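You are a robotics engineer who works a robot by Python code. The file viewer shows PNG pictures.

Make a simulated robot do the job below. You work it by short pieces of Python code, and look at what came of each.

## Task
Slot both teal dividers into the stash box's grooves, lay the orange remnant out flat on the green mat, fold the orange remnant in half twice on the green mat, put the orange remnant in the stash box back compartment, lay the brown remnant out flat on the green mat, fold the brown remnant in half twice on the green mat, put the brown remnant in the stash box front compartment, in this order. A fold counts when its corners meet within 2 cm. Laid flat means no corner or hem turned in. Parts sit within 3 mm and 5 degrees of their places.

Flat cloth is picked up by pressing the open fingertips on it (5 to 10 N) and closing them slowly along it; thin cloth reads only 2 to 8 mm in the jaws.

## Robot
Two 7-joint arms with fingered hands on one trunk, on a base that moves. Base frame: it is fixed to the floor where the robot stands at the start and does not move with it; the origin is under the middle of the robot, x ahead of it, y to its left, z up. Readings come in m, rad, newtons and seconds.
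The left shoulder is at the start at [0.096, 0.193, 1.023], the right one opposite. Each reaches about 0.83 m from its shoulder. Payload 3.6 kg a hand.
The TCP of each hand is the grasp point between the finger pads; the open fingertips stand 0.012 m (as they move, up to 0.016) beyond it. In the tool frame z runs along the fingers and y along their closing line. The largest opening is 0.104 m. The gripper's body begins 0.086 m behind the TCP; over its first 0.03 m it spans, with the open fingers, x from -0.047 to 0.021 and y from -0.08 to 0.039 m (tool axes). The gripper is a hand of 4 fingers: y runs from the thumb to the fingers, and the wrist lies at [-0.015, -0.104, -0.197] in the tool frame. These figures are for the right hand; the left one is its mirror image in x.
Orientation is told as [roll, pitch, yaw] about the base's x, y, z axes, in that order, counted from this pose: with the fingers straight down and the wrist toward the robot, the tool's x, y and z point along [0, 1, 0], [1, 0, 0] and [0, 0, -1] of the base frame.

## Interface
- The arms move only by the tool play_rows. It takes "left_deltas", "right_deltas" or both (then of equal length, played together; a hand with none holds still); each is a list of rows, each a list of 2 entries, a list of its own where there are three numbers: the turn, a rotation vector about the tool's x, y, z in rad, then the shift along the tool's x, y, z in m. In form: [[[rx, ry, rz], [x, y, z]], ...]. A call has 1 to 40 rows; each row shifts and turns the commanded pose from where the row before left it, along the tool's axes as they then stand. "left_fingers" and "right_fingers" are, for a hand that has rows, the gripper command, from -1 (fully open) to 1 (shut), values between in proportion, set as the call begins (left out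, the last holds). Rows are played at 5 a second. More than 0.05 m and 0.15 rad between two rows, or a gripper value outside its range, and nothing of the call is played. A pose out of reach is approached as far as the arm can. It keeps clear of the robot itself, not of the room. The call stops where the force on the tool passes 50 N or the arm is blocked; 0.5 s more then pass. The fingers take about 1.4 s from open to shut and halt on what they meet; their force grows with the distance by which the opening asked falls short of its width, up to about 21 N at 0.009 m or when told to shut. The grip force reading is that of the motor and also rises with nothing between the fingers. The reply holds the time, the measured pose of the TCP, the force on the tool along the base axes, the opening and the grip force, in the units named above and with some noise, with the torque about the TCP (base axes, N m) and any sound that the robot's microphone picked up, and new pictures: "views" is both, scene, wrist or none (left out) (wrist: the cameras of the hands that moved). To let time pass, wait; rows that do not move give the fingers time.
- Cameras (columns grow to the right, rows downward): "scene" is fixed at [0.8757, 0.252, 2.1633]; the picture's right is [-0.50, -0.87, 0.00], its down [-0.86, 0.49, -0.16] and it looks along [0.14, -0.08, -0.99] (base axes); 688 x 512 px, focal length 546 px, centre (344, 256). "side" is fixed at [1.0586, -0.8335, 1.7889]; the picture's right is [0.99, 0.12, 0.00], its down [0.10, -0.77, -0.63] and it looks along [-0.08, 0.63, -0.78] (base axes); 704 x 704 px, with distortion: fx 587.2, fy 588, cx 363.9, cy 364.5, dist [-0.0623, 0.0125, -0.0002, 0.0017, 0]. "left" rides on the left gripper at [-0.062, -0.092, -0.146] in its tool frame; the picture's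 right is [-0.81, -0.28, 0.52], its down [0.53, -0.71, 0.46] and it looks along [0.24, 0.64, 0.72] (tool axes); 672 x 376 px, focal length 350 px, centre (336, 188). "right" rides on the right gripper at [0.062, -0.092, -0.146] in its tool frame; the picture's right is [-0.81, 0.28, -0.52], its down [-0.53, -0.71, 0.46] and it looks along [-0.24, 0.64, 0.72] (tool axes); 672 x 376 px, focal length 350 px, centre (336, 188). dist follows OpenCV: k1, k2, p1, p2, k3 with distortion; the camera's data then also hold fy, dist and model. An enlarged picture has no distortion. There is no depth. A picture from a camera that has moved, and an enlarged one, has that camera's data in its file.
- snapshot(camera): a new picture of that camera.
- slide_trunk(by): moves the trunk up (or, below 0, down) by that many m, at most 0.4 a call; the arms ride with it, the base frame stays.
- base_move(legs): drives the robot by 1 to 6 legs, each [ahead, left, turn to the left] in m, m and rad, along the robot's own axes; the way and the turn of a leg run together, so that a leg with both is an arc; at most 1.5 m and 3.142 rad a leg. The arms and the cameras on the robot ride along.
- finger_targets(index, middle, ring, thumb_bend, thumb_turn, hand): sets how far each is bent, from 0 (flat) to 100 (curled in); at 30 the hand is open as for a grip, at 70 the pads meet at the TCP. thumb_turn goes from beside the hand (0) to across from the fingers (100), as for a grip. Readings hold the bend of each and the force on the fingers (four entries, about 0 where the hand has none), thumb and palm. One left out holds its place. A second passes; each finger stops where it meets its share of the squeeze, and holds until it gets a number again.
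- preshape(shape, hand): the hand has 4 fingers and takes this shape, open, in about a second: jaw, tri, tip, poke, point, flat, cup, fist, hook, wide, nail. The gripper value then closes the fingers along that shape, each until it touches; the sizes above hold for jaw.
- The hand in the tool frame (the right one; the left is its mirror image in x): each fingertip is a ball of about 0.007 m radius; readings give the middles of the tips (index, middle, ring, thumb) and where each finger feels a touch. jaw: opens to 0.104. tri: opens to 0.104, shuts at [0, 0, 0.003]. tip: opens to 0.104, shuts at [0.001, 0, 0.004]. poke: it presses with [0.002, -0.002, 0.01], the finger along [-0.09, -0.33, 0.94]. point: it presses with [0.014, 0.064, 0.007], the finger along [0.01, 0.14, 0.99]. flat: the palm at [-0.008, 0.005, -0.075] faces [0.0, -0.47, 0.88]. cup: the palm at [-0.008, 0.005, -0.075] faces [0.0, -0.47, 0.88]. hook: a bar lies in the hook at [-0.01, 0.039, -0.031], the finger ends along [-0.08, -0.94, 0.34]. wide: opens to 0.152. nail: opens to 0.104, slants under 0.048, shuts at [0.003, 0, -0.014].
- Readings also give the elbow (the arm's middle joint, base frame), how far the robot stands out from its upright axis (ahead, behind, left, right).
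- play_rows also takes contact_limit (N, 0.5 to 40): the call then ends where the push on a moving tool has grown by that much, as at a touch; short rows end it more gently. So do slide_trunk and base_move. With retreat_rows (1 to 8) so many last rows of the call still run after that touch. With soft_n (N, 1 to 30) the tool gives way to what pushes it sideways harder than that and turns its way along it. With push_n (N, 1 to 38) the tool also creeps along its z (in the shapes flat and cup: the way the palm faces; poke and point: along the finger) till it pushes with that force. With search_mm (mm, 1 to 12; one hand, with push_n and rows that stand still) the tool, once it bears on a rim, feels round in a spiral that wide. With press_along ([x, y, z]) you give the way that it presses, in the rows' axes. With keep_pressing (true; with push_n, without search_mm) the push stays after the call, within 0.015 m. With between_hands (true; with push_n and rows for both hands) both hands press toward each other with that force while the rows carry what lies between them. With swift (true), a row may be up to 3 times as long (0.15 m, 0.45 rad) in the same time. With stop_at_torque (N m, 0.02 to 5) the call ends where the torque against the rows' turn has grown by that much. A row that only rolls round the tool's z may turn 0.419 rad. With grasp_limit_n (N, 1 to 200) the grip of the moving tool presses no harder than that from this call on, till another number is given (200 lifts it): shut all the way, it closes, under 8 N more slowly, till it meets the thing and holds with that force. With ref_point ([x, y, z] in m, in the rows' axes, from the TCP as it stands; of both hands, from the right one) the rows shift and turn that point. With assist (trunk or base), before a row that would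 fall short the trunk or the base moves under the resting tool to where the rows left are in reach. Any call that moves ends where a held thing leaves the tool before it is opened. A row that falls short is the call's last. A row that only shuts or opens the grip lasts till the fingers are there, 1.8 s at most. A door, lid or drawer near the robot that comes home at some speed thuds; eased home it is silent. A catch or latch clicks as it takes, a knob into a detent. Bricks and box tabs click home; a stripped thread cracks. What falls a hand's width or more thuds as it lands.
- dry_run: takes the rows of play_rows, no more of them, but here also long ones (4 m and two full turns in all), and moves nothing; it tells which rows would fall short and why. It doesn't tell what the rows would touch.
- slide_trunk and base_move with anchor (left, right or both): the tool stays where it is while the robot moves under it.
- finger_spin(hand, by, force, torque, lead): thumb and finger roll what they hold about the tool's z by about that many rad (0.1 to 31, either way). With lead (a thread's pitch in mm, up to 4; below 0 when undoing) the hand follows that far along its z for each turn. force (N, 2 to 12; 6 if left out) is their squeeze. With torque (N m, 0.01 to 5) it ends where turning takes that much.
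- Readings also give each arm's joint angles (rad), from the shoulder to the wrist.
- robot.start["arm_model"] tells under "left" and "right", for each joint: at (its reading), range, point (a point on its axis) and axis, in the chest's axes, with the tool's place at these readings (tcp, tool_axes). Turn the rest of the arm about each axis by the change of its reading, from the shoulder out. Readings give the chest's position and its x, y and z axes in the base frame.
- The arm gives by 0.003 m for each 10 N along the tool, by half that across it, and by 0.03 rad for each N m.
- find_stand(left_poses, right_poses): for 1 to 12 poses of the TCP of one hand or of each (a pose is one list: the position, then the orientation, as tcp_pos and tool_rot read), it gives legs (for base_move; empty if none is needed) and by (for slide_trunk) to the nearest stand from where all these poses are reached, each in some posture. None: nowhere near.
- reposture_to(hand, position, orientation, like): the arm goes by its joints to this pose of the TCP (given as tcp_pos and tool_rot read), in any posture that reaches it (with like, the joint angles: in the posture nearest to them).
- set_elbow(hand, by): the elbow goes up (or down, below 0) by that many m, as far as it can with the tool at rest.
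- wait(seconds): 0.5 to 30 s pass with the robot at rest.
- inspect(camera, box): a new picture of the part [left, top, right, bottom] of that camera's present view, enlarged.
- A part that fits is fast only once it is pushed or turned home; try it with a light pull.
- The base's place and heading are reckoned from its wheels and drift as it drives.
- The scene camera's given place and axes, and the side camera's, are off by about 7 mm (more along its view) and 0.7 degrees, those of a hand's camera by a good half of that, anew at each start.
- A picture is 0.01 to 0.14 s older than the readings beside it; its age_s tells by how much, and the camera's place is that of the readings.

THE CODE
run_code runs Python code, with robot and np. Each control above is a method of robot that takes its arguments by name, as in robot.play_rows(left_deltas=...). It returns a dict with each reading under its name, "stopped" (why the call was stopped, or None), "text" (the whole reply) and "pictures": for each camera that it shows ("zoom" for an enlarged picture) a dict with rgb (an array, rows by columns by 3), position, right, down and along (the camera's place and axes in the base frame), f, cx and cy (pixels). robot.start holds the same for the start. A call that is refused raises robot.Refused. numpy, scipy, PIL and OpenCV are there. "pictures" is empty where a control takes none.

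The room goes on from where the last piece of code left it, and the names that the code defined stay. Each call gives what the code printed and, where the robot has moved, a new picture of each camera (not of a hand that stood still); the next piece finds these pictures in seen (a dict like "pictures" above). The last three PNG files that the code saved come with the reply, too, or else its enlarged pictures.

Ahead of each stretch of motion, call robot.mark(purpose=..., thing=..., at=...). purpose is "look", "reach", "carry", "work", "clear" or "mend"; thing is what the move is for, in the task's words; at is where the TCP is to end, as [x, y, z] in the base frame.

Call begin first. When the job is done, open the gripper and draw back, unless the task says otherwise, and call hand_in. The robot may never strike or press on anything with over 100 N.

Request:
begin()

```text
The code runs in /workdir/runs/start0.
t: 0.0
left_tcp_pos: [0.3974, 0.3694, 1.0974]
left_tool_rot: [-0.001, 0.0, -0.001]
left_force: [0.2, 0.3, 0.3]
left_moment: [0.01, 0.0, 0.01]
left_opening: 0.1035
left_gripper_force: 0.0
left_shape: jaw
left_bend: [30.0, 30.0, 30.0, 30.0, 97.0]
left_finger forces: [0.0, 0.0, 0.0, 0.0, 0.1, 0.1]
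left_fingertips: [[-0.0058, 0.0584, 0.0023], [0.011, 0.0584, 0.0037], [0.0279, 0.0601, -0.0001], [-0.0001, -0.0593, 0.0022]]
left_joint angles: [0.86, 1.784, 0.616, 1.944, 1.819, -1.665, 0.492]
left_elbow: [0.1009, 0.4951, 1.1072]
right_tcp_pos: [0.5062, -0.0103, 1.0894]
right_tool_rot: [0.0, 0.001, 0.002]
right_force: [-0.2, 0.1, -1.1]
right_moment: [0.0, 0.0, 0.02]
right_opening: 0.1036
right_gripper_force: 0.1
right_shape: jaw
right_bend: [30.0, 30.0, 30.0, 30.0, 97.0]
right_finger forces: [0.0, 0.0, 0.1, 0.1, 0.0, 0.0]
right_fingertips: [[0.0051, 0.0584, 0.0026], [-0.0112, 0.0583, 0.0039], [-0.0279, 0.0589, -0.0007], [-0.0003, -0.0589, 0.0015]]
right_joint angles: [2.517, 0.319, -1.044, 1.714, 1.281, -2.011, 1.243]
right_elbow: [0.3781, -0.2679, 1.1238]
trunk travel left (down, up): [-0.25, 0.286]
robot x, y, heading: [0.0032, 0.0039, -0.005]
stands out: [0.582, 0.292, 0.564, 0.337]
chest position: [0.0808, -0.0004, 1.0356]
chest axes: [[0.8012, 0.0, -0.5984], [0.0, 1.0, 0.0], [0.5984, 0.0, 0.8012]]
at 0 s; pictures: scene, right, left, side
```

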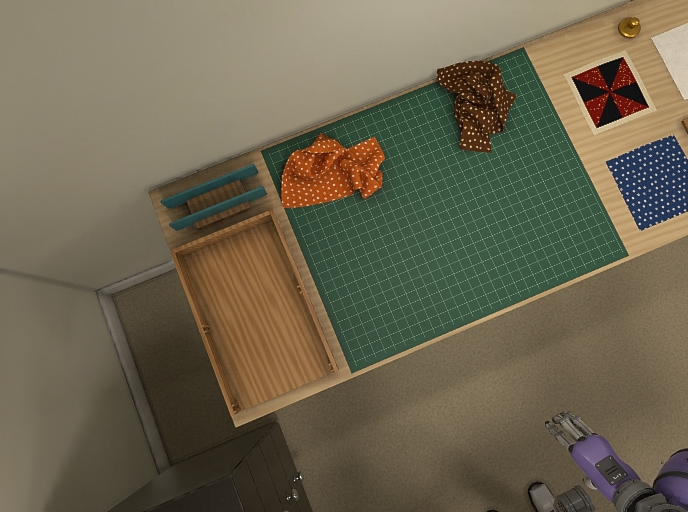

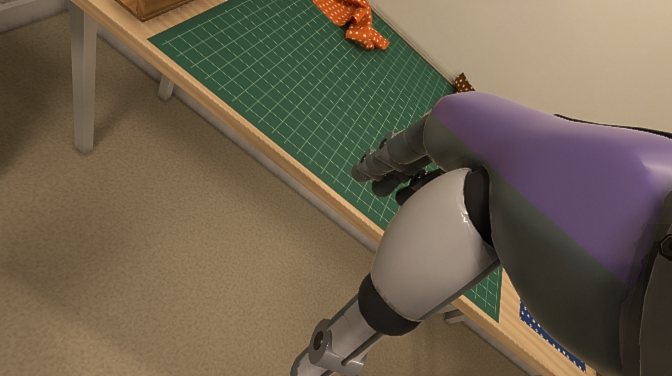

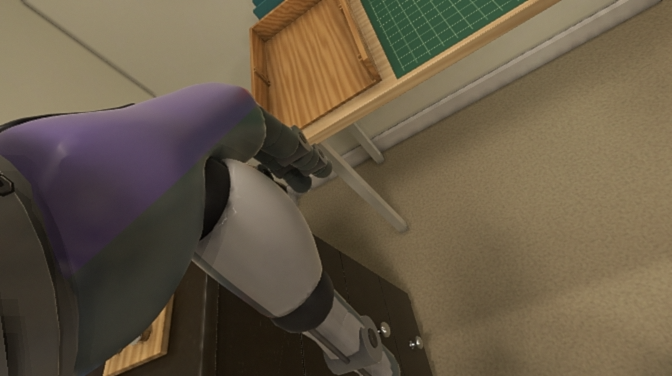

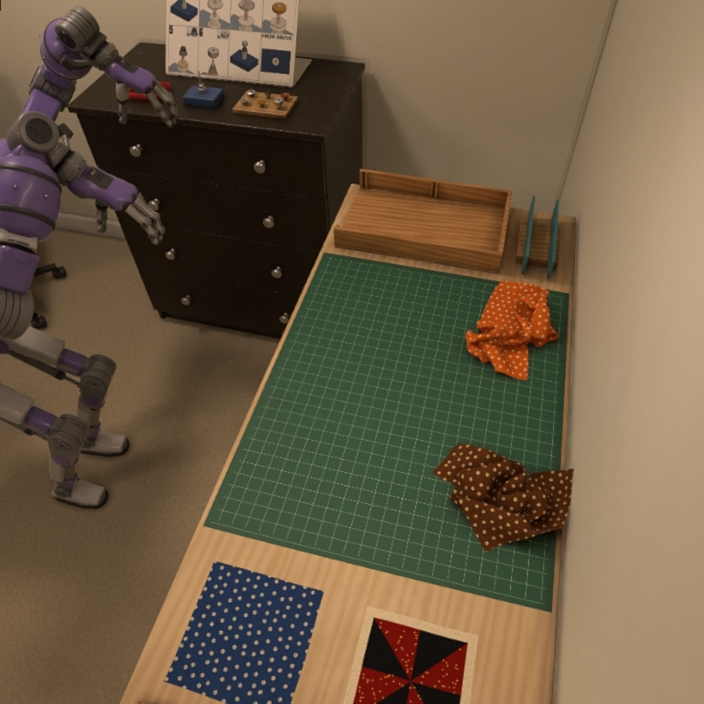

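```python
import numpy as np, json
from PIL import Image
print(robot.start.keys())
for k,v in robot.start['pictures'].items():
    print(k,{a:(b if a!='rgb' else b.shape) for a,b in v.items()})
print(robot.start['arm_model'])
print([m for m in dir(robot) if not m.startswith('_')])
r=robot.inspect(camera='scene',box=[140,150,360,430])
print(r['text'])
print({a:(b if a!='rgb' else b.shape) for a,b in r['pictures']['zoom'].items()})
r2=robot.inspect(camera='side',box=[320,150,600,300])
```

```text
dict_keys(['stopped', 'text', 't', 'left_tcp_pos', 'left_tool_rot', 'left_force', 'left_moment', 'left_opening', 'left_gripper_force', 'left_shape', 'left_bend', 'left_finger forces', 'left_fingertips', 'left_joint angles', 'left_elbow', 'right_tcp_pos', 'right_tool_rot', 'right_force', 'right_moment', 'right_opening', 'right_gripper_force', 'right_shape', 'right_bend', 'right_finger forces', 'right_fingertips', 'right_joint angles', 'right_elbow', 'trunk travel left (down, up)', 'robot x, y, heading', 'stands out', 'chest position', 'chest axes', 'pictures', 'arm_model'])
scene {'position': array([0.8757, 0.252 , 2.1633]), 'right': array([-0.4978, -0.8673,  0.    ]), 'down': array([-0.8558,  0.4912, -0.1624]), 'along': array([ 0.1409, -0.0808, -0.9867]), 'f': 545.6, 'cx': 344.0, 'cy': 256.0, 'age_s': 0.072, 'rgb': (512, 688, 3)}
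right {'position': array([0.4141, 0.0504, 1.2374]), 'right': array([ 0.275, -0.81 ,  0.518]), 'down': array([-0.7131, -0.5332, -0.4553]), 'along': array([ 0.6449, -0.2442, -0.7242]), 'f': 350.1, 'cx': 336.0, 'cy': 188.0, 'age_s': 0.026, 'rgb': (376, 672, 3)}
left {'position': array([0.3057, 0.307 , 1.2445]), 'right': array([-0.2746, -0.8104, -0.5176]), 'down': array([-0.714 ,  0.5324, -0.4548]), 'along': array([ 0.6441,  0.2447, -0.7247]), 'f': 350.1, 'cx': 336.0, 'cy': 188.0, 'age_s': 0.038, 'rgb': (376, 672, 3)}
side {'position': array([ 1.0586, -0.8335,  1.7889]), 'right': array([0.9923, 0.1242, 0.    ]), 'down': array([ 0.0964, -0.7699, -0.6308]), 'along': array([-0.0783,  0.6259, -0.7759]), 'f': 587.2, 'cx': 363.9, 'cy': 364.5, 'fy': 588.0, 'dist': array([-0.0623,  0.0125, -0.0002,  0.0017,  0.    ]), 'model': 'radial', 'age_s': 0.07, 'rgb': (704, 704, 3)}
{'left': {'at': [0.86062, 1.78408, 0.61558, 1.94447, 1.81811, -1.66452, 0.49236], 'range': [[-1.15192, 2.96706], [-0.40143, 2.56563], [-2.56563, 2.56563], [0.03491, 2.51327], [-2.86234, 2.86234], [-2.00713, 2.00713], [-3.00197, 3.00197]], 'point': [[0.02, 0.1246, 0.0], [0.02, 0.1926, 0.0], [0.005, 0.2841, 0.0129], [-0.027, 0.494, 0.0719], [-0.0159, 0.4758, 0.1661], [0.0146, 0.3837, 0.3362], [0.0674, 0.3837, 0.3208]], 'axis': [[0.0, -1.0, 0.0], [0.652, 0.0, 0.7582], [0.1605, -0.9773, -0.138], [0.9815, 0.1729, -0.0824], [-0.1558, 0.4705, -0.8685], [-0.1323, -0.8813, -0.4537], [-0.96, 0.0, 0.28]], 'slides': [False, False, False, False, False, False, False], 'tcp': [0.2163, 0.3687, 0.2407], 'tool_axes': [[0.0, 1.0, 0.0], [0.8013, 0.0, 0.5982], [0.5982, 0.0, -0.8013]]}, 'right': {'at': [2.51729, 0.32009, -1.04318, 1.71444, 1.28072, -2.0101, 1.2425], 'range': [[-1.15192, 2.96706], [-0.40143, 2.56563], [-2.56563, 2.56563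], [0.03491, 2.51327], [-2.86234, 2.86234], [-2.00713, 2.00713], [-3.00197, 3.00197]], 'point': [[0.02, -0.1246, 0.0], [0.02, -0.1926, 0.0], [0.0719, -0.2221, 0.0721], [0.1858, -0.2669, 0.2553], [0.1707, -0.1936, 0.3165], [0.1068, -0.0258, 0.3947], [0.1596, -0.0258, 0.3793]], 'axis': [[0.0, -1.0, 0.0], [0.8114, 0.0, -0.5845], [0.5548, -0.3146, 0.7702], [-0.7937, -0.4779, 0.3765], [-0.3265, 0.8567, 0.3992], [0.2648, -0.3226, 0.9087], [0.9601, -0.0001, -0.2798]], 'slides': [False, False, False, False, False, False, False], 'tcp': [0.3085, -0.0108, 0.2991], 'tool_axes': [[0.0001, 1.0, 0.0001], [0.8012, -0.0001, 0.5983], [0.5983, 0.0, -0.8012]]}}
['Refused', 'start']
1.83 times; it has an f, cx and cy of its own
{'position': array([0.8757, 0.252 , 2.1633]), 'right': array([-0.4978, -0.8673,  0.    ]), 'down': array([-0.8558,  0.4912, -0.1624]), 'along': array([ 0.1409, -0.0808, -0.9867]), 'f': 997.7, 'cx': 515.9, 'cy': 193.8, 'age_s': 0.072, 'rgb': (512, 688, 3)}
at 0 s; pictures: 002_zoom.png, 003_zoom.png
```

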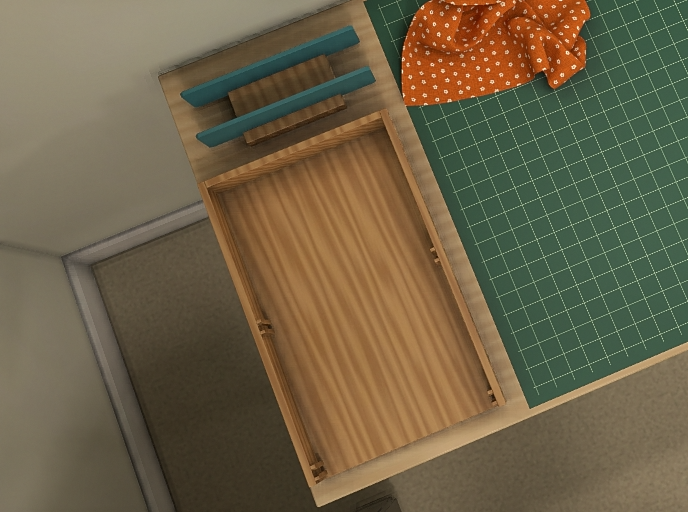

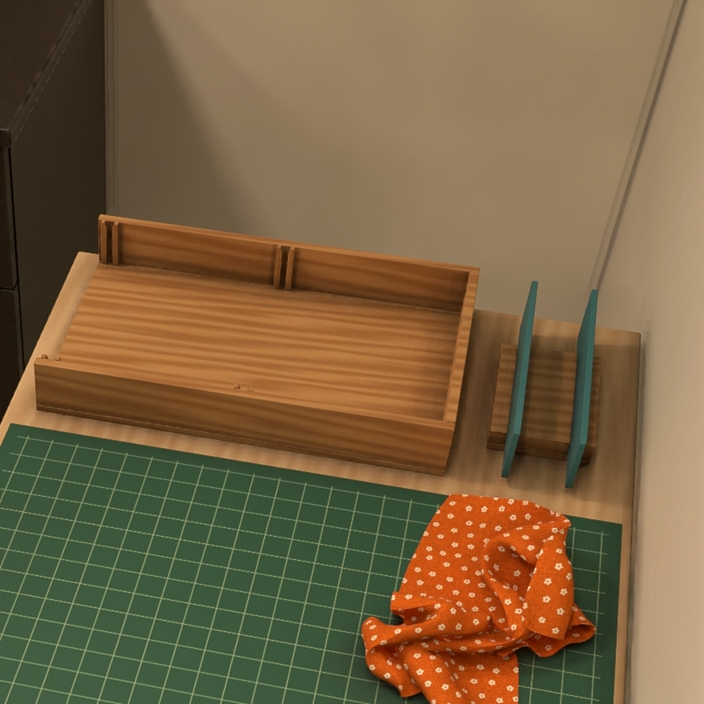

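```python
import cv2, os
def ray(cam,u,v):
    if 'dist' in cam and cam.get('dist') is not None:
        K=np.array([[cam['f'],0,cam['cx']],[0,cam.get('fy',cam['f']),cam['cy']],[0,0,1]])
        x,y=cv2.undistortPoints(np.array([[[u,v]]],float),K,np.array(cam['dist']))[0,0]
    else:
        x=(u-cam['cx'])/cam['f']; y=(v-cam['cy'])/cam.get('fy',cam['f'])
    d=np.array(cam['along'])+x*np.array(cam['right'])+y*np.array(cam['down'])
    return np.array(cam['position'],float), d/np.linalg.norm(d)
def onz(cam,u,v,z):
    o,d=ray(cam,u,v); return o+d*(z-o[2])/d[2]
def tri(*obs):
    A=np.zeros((3,3));b=np.zeros(3);rs=[]
    for cam,u,v in obs:
        o,d=ray(cam,u,v);M=np.eye(3)-np.outer(d,d);A+=M;b+=M@o;rs.append((o,M))
    p=np.linalg.solve(A,b)
    return p,[round(float(np.linalg.norm(M@(p-o))),4) for o,M in rs]
def proj(cam,P):
    P=np.atleast_2d(np.array(P,float))-np.array(cam['position'])
    x=P@np.array(cam['right']);y=P@np.array(cam['down']);z=P@np.array(cam['along'])
    x=x/z;y=y/z
    if 'dist' in cam and cam.get('dist') is not None:
        k1,k2,p1,p2,k3=cam['dist'];r2=x*x+y*y;q=1+k1*r2+k2*r2**2+k3*r2**3
        x,y=x*q+2*p1*x*y+p2*(r2+2*x*x), y*q+p1*(r2+2*y*y)+2*p2*x*y
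    return np.stack([cam['cx']+cam['f']*x,cam['cy']+cam.get('fy',cam['f'])*y],1)
def zoom(cam,box,name=None):
    z=robot.inspect(camera=cam,box=[int(b) for b in box])['pictures']['zoom']
    if name: Image.fromarray(z['rgb']).save(name+'.png')
    return z
np.set_printoptions(precision=4,suppress=True,linewidth=160)
S0=robot.start['pictures']['scene'];D0=robot.start['pictures']['side']
zs1=zoom('scene',[150,160,290,265],'zs1')
zd1=zoom('side',[485,175,595,285],'zd1')
zd2=zoom('side',[325,160,445,280],'zd2')
for a,b in [((352,373),(324,253)),((627,256),(204,525)),((524,48),(551,610)),((261,152),(569,293))]:
    print(tri((S0,*a),(D0,*b)))
```

```text
(array([0.8163, 0.2682, 0.8422]), [0.0052, 0.0052])
(array([ 0.7263, -0.4561,  0.8414]), [0.008, 0.008])
(array([ 1.3076, -0.5311,  0.8573]), [0.0039, 0.0039])
(array([1.4028, 0.1935, 0.8479]), [0.0041, 0.0041])
at 0 s; pictures: zs1.png, zd1.png, zd2.png
```

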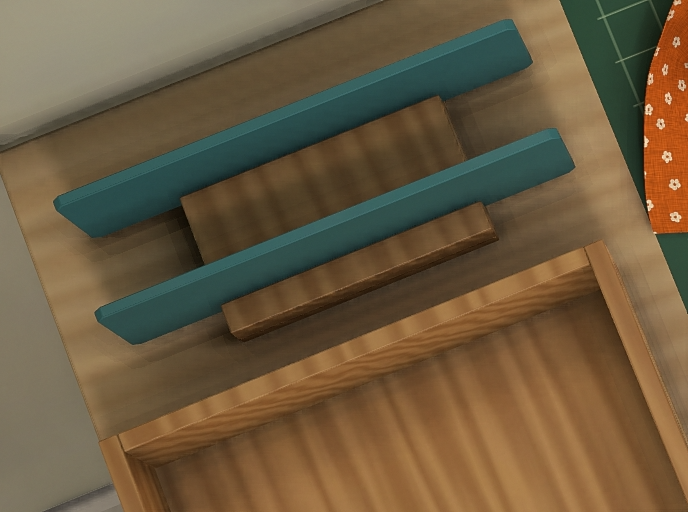

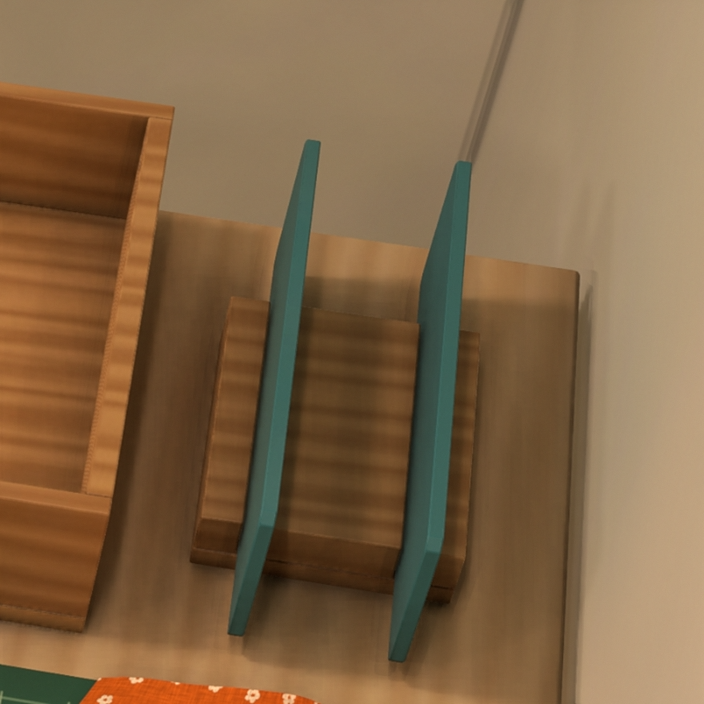

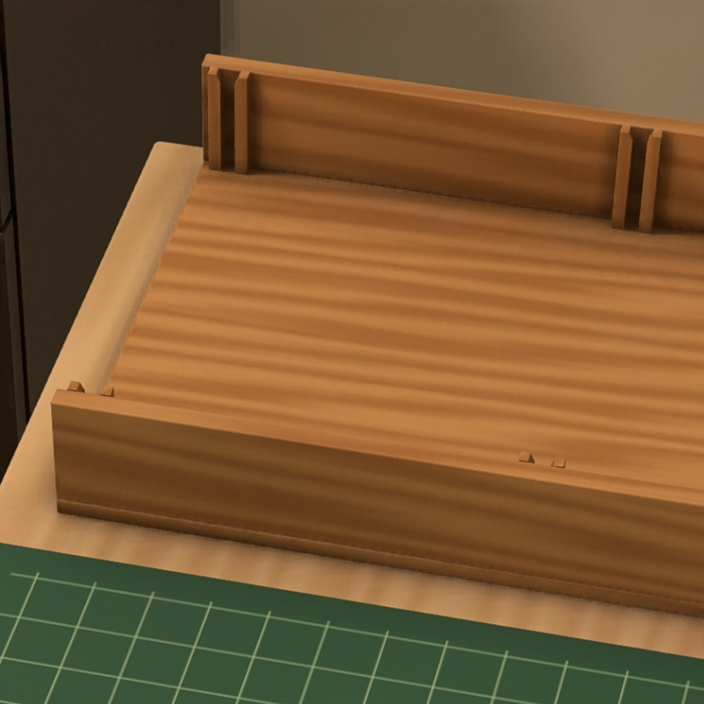

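```python
zs2=zoom('scene',[180,300,280,420],'zs2')
zs3=zoom('scene',[265,270,365,385],'zs3')
zd3=zoom('side',[415,165,525,275],'zd3')
```

```text
at 0 s; pictures: zs2.png, zs3.png, zd3.png
```

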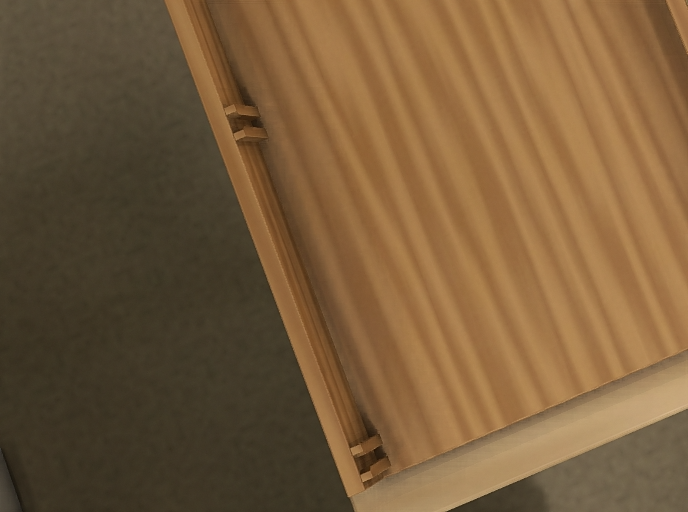

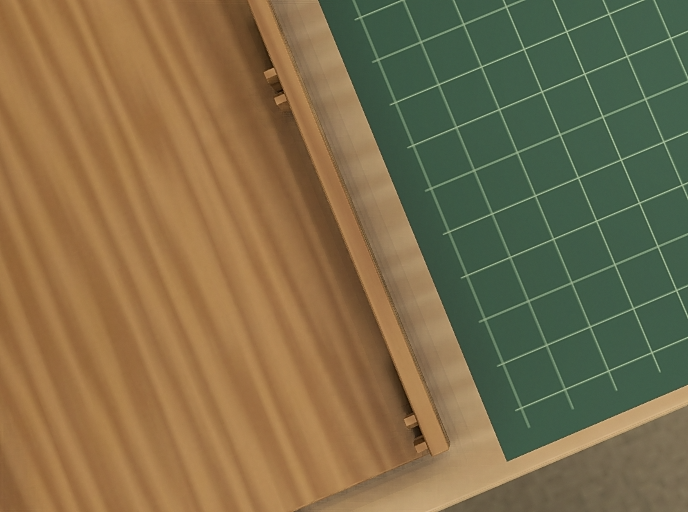

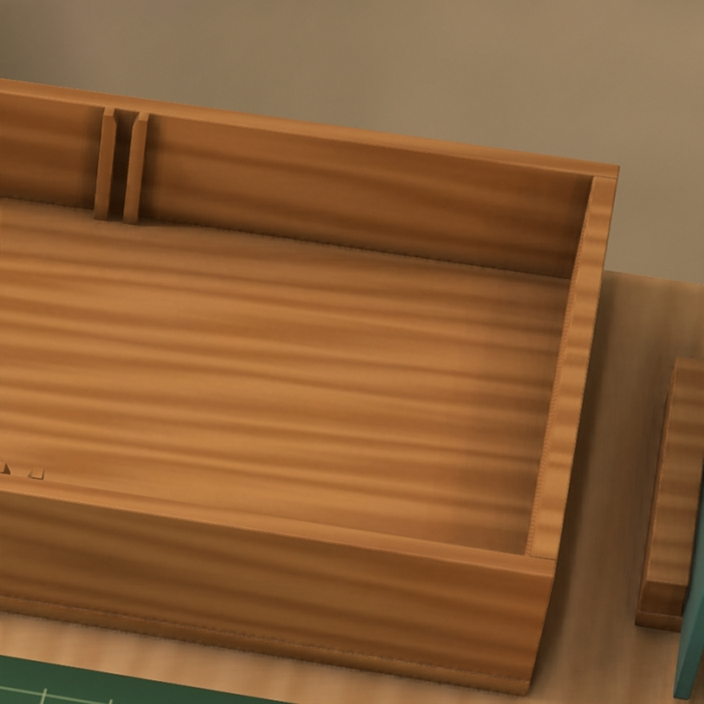

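```python
pairs={
'box far-left top outer':((zs1,99,442),(zd3,619,166)),
'box far-right top outer':((zs1,604,240),(zd3,556,561)),
'box near-left top outer':((zs2,348,497),(zd2,206,54)),
'box near-right top outer':((zs3,447,447),(zd2,52,402)),
'mid-left groove':((zs2,235,123),(zd2,641,130)),
'front-left groove':((zs2,361,464),(zd2,229,72)),
'mid-right groove':((zs3,275,87),(zd2,542,459)),
'front-right groove':((zs3,415,434),(zd2,91,388)),
'div1 left top':((zs1,98,314),(zd1,313,141)),
'div1 right top':((zs1,555,131),(zd1,267,526)),
'div1 right bottom':((zs1,574,167),(zd1,229,633)),
'div2 left top':((zs1,57,202),(zd1,464,162)),
'div2 right top':((zs1,512,22),(zd1,434,546)),
'div2 right bottom':((zs1,531,62),(zd1,390,659)),
'rack near right top':((zs1,484,203),(zd1,201,518)),
'rack near left top':((zs1,222,304),(zd1,232,297)),
'rack near right bot':((zs1,497,238),(zd1,191,561)),
'mat near-left':((zs3,506,461),(D0,324,253)),
'table near left':((S0,235,426),(zd2,156,142)),
}
for k,v in pairs.items(): print(k,*tri(*v))
zd4=zoom('side',[0,280,200,540],'zd4')
zs4=zoom('scene',[100,380,400,512],'zs4')
```

```text
box far-left top outer [1.273  0.4966 0.9059] [0.0037, 0.0037]
box far-right top outer [1.2393 0.2387 0.9118] [0.0048, 0.0048]
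box near-left top outer [0.8706 0.5489 0.904 ] [0.0043, 0.0043]
box near-right top outer [0.8393 0.2917 0.9018] [0.0046, 0.0046]
mid-left groove [1.0721 0.5102 0.9055] [0.0043, 0.0043]
front-left groove [0.8825 0.5352 0.9043] [0.0048, 0.0048]
mid-right groove [1.0432 0.278  0.9029] [0.0045, 0.0045]
front-right groove [0.8535 0.3027 0.9018] [0.0051, 0.0051]
div1 left top [1.3257 0.467  0.9147] [0.0032, 0.0032]
div1 right top [1.2973 0.233  0.9104] [0.0026, 0.0026]
div1 right bottom [1.2939 0.2329 0.8582] [0.0032, 0.0032]
div2 left top [1.3846 0.4589 0.9156] [0.003, 0.003]
div2 right top [1.3553 0.2249 0.9139] [0.0027, 0.0027]
div2 right bottom [1.3529 0.2254 0.8587] [0.0028, 0.0028]
rack near right top [1.2884 0.2806 0.8744] [0.003, 0.003]
rack near left top [1.3064 0.4174 0.8758] [0.0036, 0.0036]
rack near right bot [1.2839 0.2846 0.8478] [0.0031, 0.0031]
mat near-left [0.8159 0.2701 0.8406] [0.0052, 0.0052]
table near left [0.8454 0.5645 0.8451] [0.0031, 0.0031]
at 0 s; pictures: zd4.png, zs4.png
```

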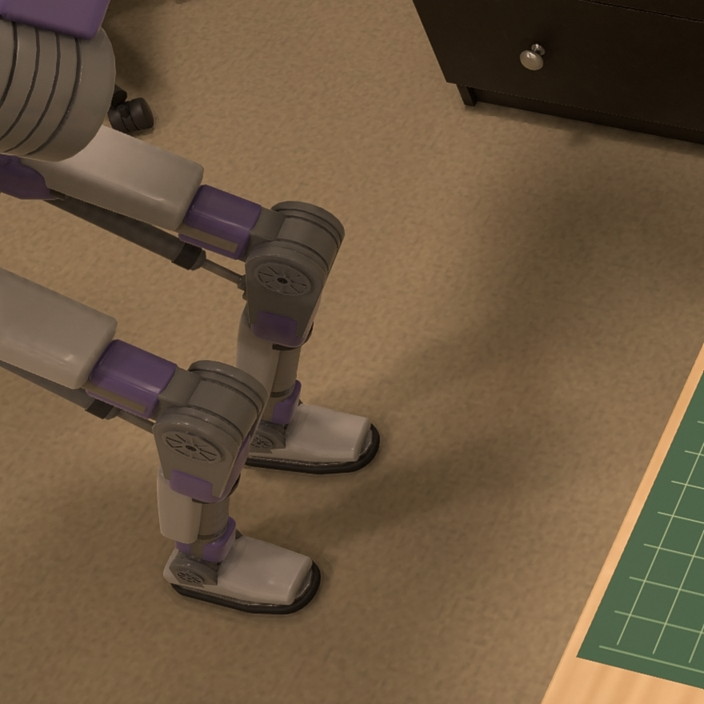

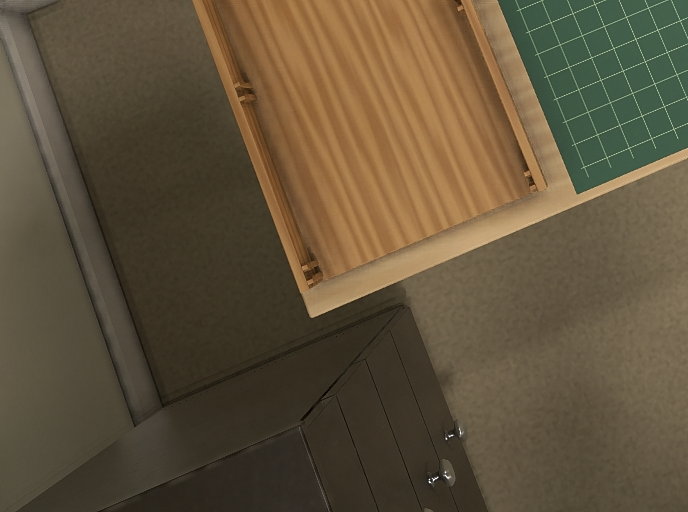

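```python
print('dresser top corner',tri((zs4,301,428),(D0,324,136)))
print('dresser foot',onz(zs4,407,305,0.0), onz(zd4,470,104,0))
print('knee L',onz(zd4,343,232,0.42),'toe L',onz(zd4,380,440,0.01),'toe R',onz(zd4,320,580,0.01))
R0=robot.start['pictures']['right'];L0=robot.start['pictures']['left']
print('table leg foot',onz(R0,84,152,0),onz(L0,402,228,0))
def Rz(a): c,s=np.cos(a),np.sin(a); return np.array([[c,-s,0],[s,c,0],[0,0,1.]])
def ortho(cam,org,yaw,xr,yr,z,res=0.001):
    # picture: up = +x', left = +y'
    xs=np.arange(xr[1],xr[0],-res); ys=np.arange(yr[1],yr[0],-res)
    X,Y=np.meshgrid(xs,ys,indexing='ij')
    P=np.stack([X.ravel(),Y.ravel(),np.zeros(X.size)],1)@Rz(yaw).T+np.array([org[0],org[1],z])
    uv=proj(cam,P).astype(np.float32)
    return cv2.remap(cam['rgb'],uv[:,0].reshape(X.shape)-0.5,uv[:,1].reshape(X.shape)-0.5,cv2.INTER_CUBIC)
zsm=zoom('scene',[250,40,640,380]); zdm=zoom('side',[190,240,590,620])
a=ortho(zsm,(0.816,0.269),np.radians(-7.1),(-0.03,0.62),(-0.76,0.03),0.845)
b=ortho(zdm,(0.816,0.269),np.radians(-7.1),(-0.03,0.62),(-0.76,0.03),0.845)
Image.fromarray(a).save('a.png');Image.fromarray(b).save('b.png')
```

```text
dresser top corner (array([0.7676, 0.5881, 0.9716]), [0.0056, 0.0056])
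dresser foot [0.7539 0.6157 0.    ] [-0.0002  0.7563 -0.    ]
knee L [0.1733 0.1712 0.42  ] toe L [0.0971 0.1361 0.01  ] toe R [ 0.0992 -0.0683  0.01  ]
table leg foot [1.0271 0.5142 0.    ] [1.0328 0.5244 0.    ]
at 0 s; pictures: a.png, b.png
```

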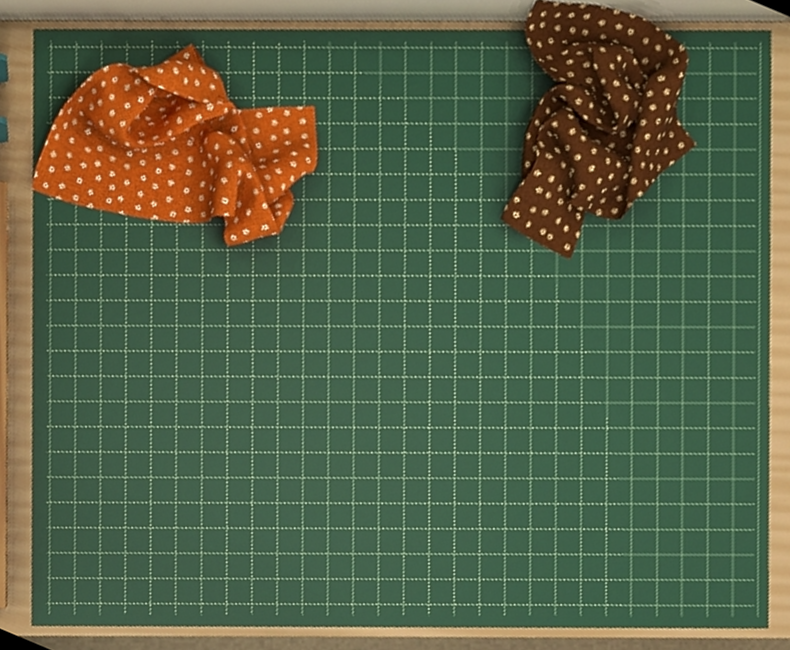

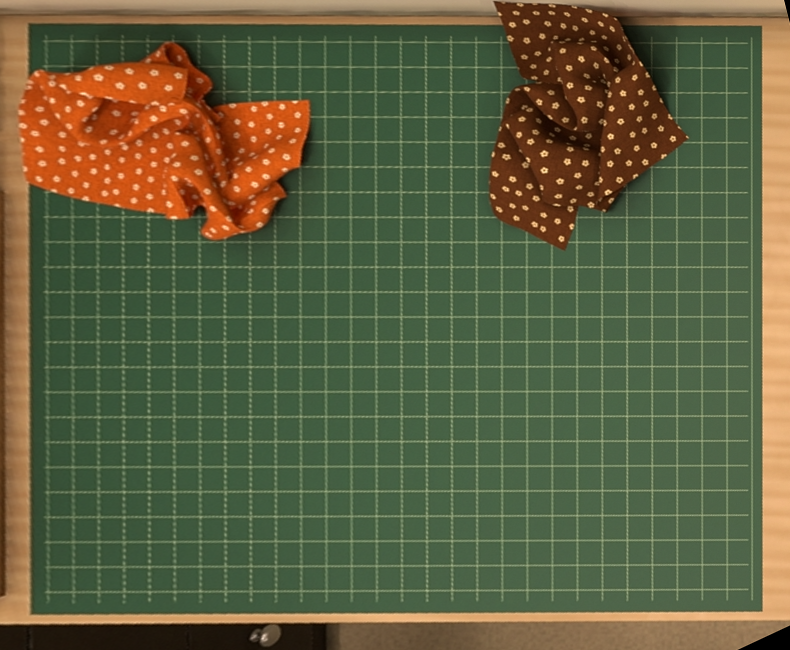

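```python
from scipy.spatial.transform import Rotation as Rot
from scipy.optimize import least_squares
from scipy import ndimage as ndi
PITCH=0.0254
def camR(cam):
    M=np.stack([cam['right'],cam['down'],cam['along']],1).astype(float)
    U,_,V=np.linalg.svd(M);return U@V
def withpose(cam,R,p):
    c=dict(cam);c['right'],c['down'],c['along']=R[:,0],R[:,1],R[:,2];c['position']=np.array(p,float);return c
def toT(cam,org,yaw):
    Q=Rz(yaw);return withpose(cam,Q.T@camR(cam),Q.T@(np.array(cam['position'])-np.array(org)))
def orthoT(cam,xr=(-0.05,0.62),yr=(-0.76,0.05),z=0,res=0.001):
    return ortho(cam,(0,0),0,xr,yr,z,res)
def gridpts(cam,search=0.009):
    res=0.0005;xr=(-0.03,0.59);yr=(-0.74,0.03)
    im=orthoT(cam,xr,yr,0,res).astype(np.float32)
    g=im.mean(2)
    green=(im[...,1]>im[...,0]*1.03)&(im[...,1]>im[...,2]*1.05)&(im[...,1]>25)
    hp=ndi.gaussian_filter(g,1.5)-ndi.gaussian_filter(g,7)
    out=[];s=int(search/res);h=20
    for i in range(0,23):
        for j in range(0,29):
            r=int(round((xr[1]-i*PITCH)/res));c=int(round((yr[1]+j*PITCH)/res))
            if green[r-30:r+31,c-30:c+31].mean()<0.97: continue
            pr=hp[r-s-2:r+s+3,c-h:c+h+1].mean(1);pc=hp[r-h:r+h+1,c-s-2:c+s+3].mean(0)
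            def pk(p):
                k=int(np.argmax(p[1:-1]))+1
                if k<2 or k>len(p)-3 or p[k]<1.0: return None
                return k+0.5*(p[k-1]-p[k+1])/(p[k-1]-2*p[k]+p[k+1])-(s+2)
            a,b=pk(pr),pk(pc)
            if a is None or b is None: continue
            P=[xr[1]-(r+a)*res,yr[1]-(c+b)*res,0]
            out.append((i*PITCH,-j*PITCH,0,*proj(cam,P)[0]))
    return np.array(out)
def fitcam(cam,it=3,search=0.009,verbose=True):
    for k in range(it):
        G=gridpts(cam,search if k==0 else 0.005)
        R0_,p0=camR(cam),np.array(cam['position'])
        def mk(x): return withpose(cam,Rot.from_rotvec(x[:3]).as_matrix()@R0_,p0+x[3:])
        f=lambda x:(proj(mk(x),G[:,:3])-G[:,3:]).ravel()
        s=least_squares(f,np.zeros(6),loss='soft_l1',f_scale=0.3)
        cam=mk(s.x)
    if verbose: print('n',len(G),'rms px',np.sqrt(np.median(s.fun**2)))
    return cam,G
org=np.array([0.816,0.269,0.845])+Rz(np.radians(-7.1))@np.array([0.017,-0.021,0])
cs,Gs=fitcam(toT(zsm,org,np.radians(-7.1)))
org2=np.array([0.816,0.269,0.845])+Rz(np.radians(-7.1))@np.array([0.026,-0.017,0])
cd,Gd=fitcam(toT(zdm,org2,np.radians(-7.1)))
def tablepose(cT,cB):
    Q=camR(cB)@camR(cT).T; o=np.array(cB['position'])-Q@cT['position']
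    return o,np.degrees(Rot.from_matrix(Q).as_euler('xyz'))
print(cs['position'],tablepose(cs,zsm));print(cd['position'],tablepose(cd,zdm))
print('baseline',np.linalg.norm(cs['position']-cd['position']),np.linalg.norm(zsm['position']-zdm['position']))
Image.fromarray(orthoT(cs)).save('a.png');Image.fromarray(orthoT(cd)).save('b.png')
```

```text
n 507 rms px 0.0557603401301489
n 505 rms px 0.057363372621577736
[0.0491 0.0059 1.3254] (array([0.8304, 0.248 , 0.8378]), array([-0.1631, -0.1996, -7.2736]))
[ 0.3583 -1.0497  0.9696] (array([0.8385, 0.2639, 0.8308]), array([ 0.705 , -0.2254, -7.1304]))
baseline 1.1561011333984774 1.1627286957841887
at 0 s; pictures: a.png, b.png
```

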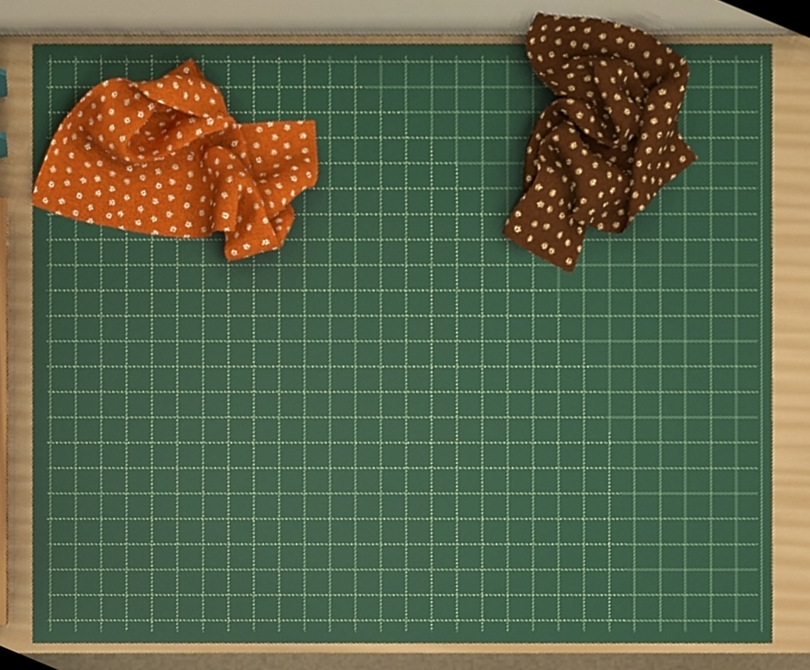

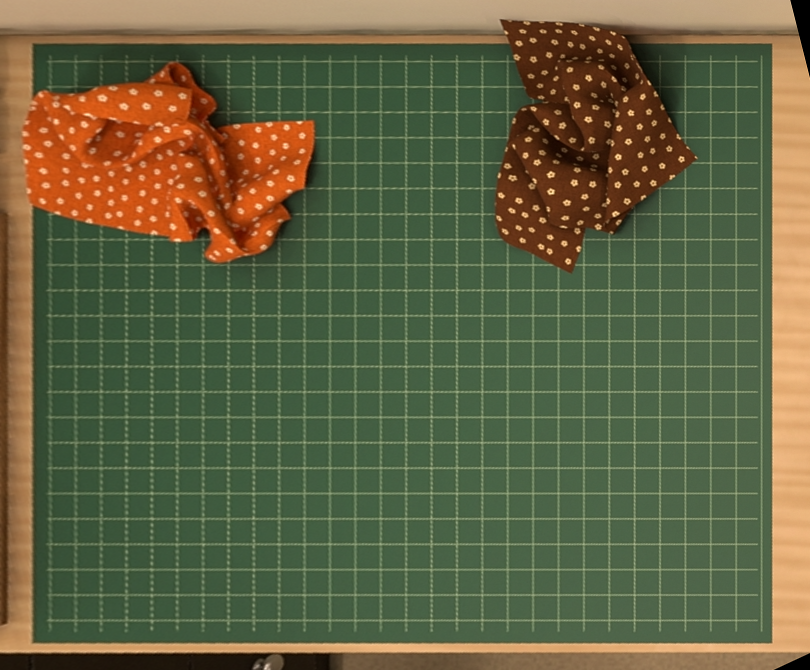

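```python
CS=(camR(cs),cs['position'].copy());CD=(camR(cd),cd['position'].copy())
def fixT(cam):
    return withpose(cam,*(CS if cam['position'][2]>2.0 else CD))
MT={}
for k,v in pairs.items():
    MT[k],e=tri(*[(fixT(c),u,w) for c,u,w in v]);print(k,MT[k],e)
print('dresser',tri((fixT(zs4),301,428),(fixT(D0),324,136)))
orgm=np.array([0.833,0.254,0.836]);yawm=np.radians(-7.2)
for c in (R0,L0):
    try:
        ct,G=fitcam(toT(c,orgm,yawm),search=0.011); print(tablepose(ct,c))
    except Exception as e: print(e)
Image.fromarray(np.concatenate([orthoT(toT(R0,orgm,yawm)),orthoT(toT(L0,orgm,yawm))],1)).save('a.png')
```

```text
box far-left top outer [0.4064 0.3034 0.0595] [0.0001, 0.0001]
box far-right top outer [0.405  0.0418 0.0672] [0.0013, 0.0013]
box near-left top outer [-0.0028  0.3038  0.0597] [0.0004, 0.0004]
box near-right top outer [-0.0017  0.0429  0.0598] [0.0006, 0.0006]
mid-left groove [0.2036 0.2911 0.0605] [0.0001, 0.0001]
front-left groove [0.0109 0.2916 0.0601] [0.0001, 0.0001]
mid-right groove [0.2038 0.0556 0.0596] [0.0001, 0.0001]
front-right groove [0.0111 0.0556 0.0597] [0.0001, 0.0001]
div1 left top [0.463  0.2806 0.0684] [0.0002, 0.0002]
div1 right top [0.4639 0.0436 0.0653] [0.0006, 0.0006]
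div1 right bottom [0.4605 0.0432 0.0118] [0.0002, 0.0002]
div2 left top [0.5229 0.2801 0.0689] [0.0002, 0.0002]
div2 right top [0.523  0.043  0.0685] [0.0002, 0.0002]
div2 right bottom [0.5206 0.0434 0.0118] [0.0003, 0.0003]
rack near right top [0.4489 0.0899 0.0285] [0.0064, 0.0064]
rack near left top [0.4497 0.2287 0.0291] [0.0071, 0.0071]
rack near right bot [0.444  0.0934 0.001 ] [0.0004, 0.0004]
mat near-left [-0.0228  0.0184 -0.0027] [0.0003, 0.0003]
table near left [-0.0304  0.3165 -0.0005] [0.0017, 0.0017]
dresser (array([-0.1101,  0.3294,  0.1289]), [0.001, 0.001])
n 92 rms px 0.9002954487948611
(array([0.7977, 0.2528, 0.8651]), array([ 1.1508,  0.6484, -6.8039]))
n 35 rms px 0.0737368031641134
(array([0.8621, 0.2449, 0.8225]), array([-0.3419,  0.1634, -7.2977]))
at 0 s; pictures: a.png
```

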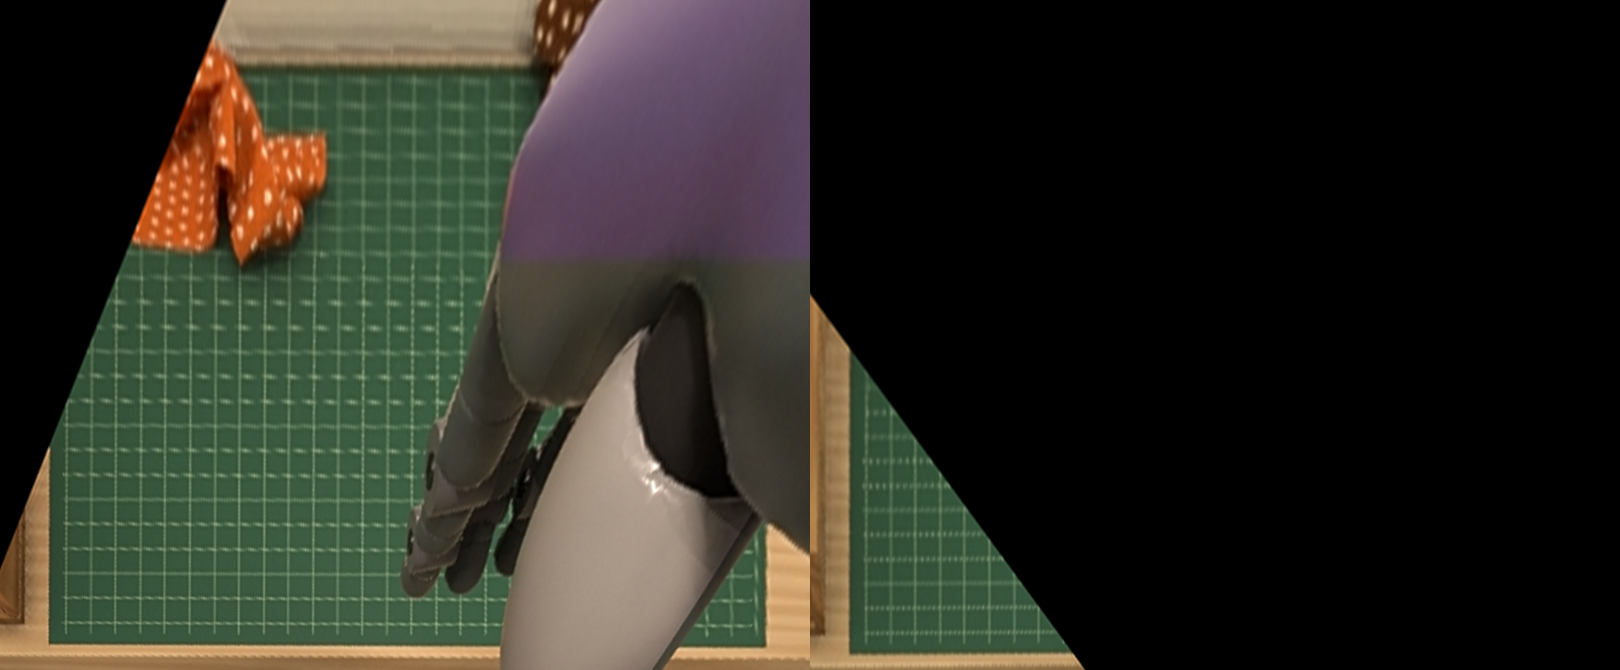

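```python
TB={'o':np.array([0.835,0.254,0.828]),'Q':Rz(yawm),'yaw':yawm}
def T2B(p): return TB['Q']@np.array(p,float)+TB['o']
def B2T(p): return TB['Q'].T@(np.array(p,float)-TB['o'])
pts=[(0.463,0.162,0.048),(0.523,0.162,0.048),(0.523,0.162,0.13),(0.2037,0.173,0.045),(0.011,0.173,0.045),(0.011,0.173,0.12)]
poses=[list(map(float,T2B(p)))+[0,0,float(yawm)] for p in pts]
r=robot.find_stand(left_poses=poses);print(r)
r=robot.dry_run(left_deltas=[[[0,0,0],[0,0.2,0.1]],[[0,0,0],[0,0.2,0.0]]]);print(r)
print(onz(fixT(D0),70,108,0.129),onz(fixT(D0),324,136,0.129),onz(fixT(D0),365,63,0.129))
print('robot in T',B2T([0,0,0]),B2T([0.08,0,1.03]))
zoom('side',[0,0,370,330],'a');
```

```text
{'stopped': None, 'text': 'legs: [[0.75, 0.0, 0.0]]\nby: 0.1', 'legs': [[0.75, 0.0, 0.0]], 'by': 0.1, 'pictures': {}}
{'stopped': None, 'text': 'left hand would fall short: row 2 (row 2: joint 2 at its end (1 is at the shoulder); short by 0.064 m and 0.0 rad; no clear posture reaches the last pose from here; it does with the base 0.1 m ahead and 0.0 to the left; it does with the tool turned by [0.367, -0.367, 0.0] rad about the base axes; with assist the robot looks for a place from which the rows are in reach)\nleft fingertips at the last pose, as now bent (base frame): [[0.855, 0.363, 0.995], [0.856, 0.38, 0.994], [0.857, 0.397, 0.998], [0.738, 0.369, 0.996]]', 'left hand would fall short': 'row 2 (row 2: joint 2 at its end (1 is at the shoulder); short by 0.064 m and 0.0 rad; no clear posture reaches the last pose from here; it does with the base 0.1 m ahead and 0.0 to the left; it does with the tool turned by [0.367, -0.367, 0.0] rad about the base axes; with assist the robot looks for a place from which the rows are in reach)', 'left fingertips at the last pose, as now bent (base frame)': [[0.855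, 0.363, 0.995], [0.856, 0.38, 0.994], [0.857, 0.397, 0.998], [0.738, 0.369, 0.996]], 'pictures': {}}
[-0.8906  0.3213  0.129 ] [-0.1091  0.3294  0.129 ] [-0.1098  0.7793  0.129 ]
robot in T [-0.7966 -0.3567 -0.828 ] [-0.7172 -0.3466  0.202 ]
at 0 s; pictures: scene, side, a.png
```

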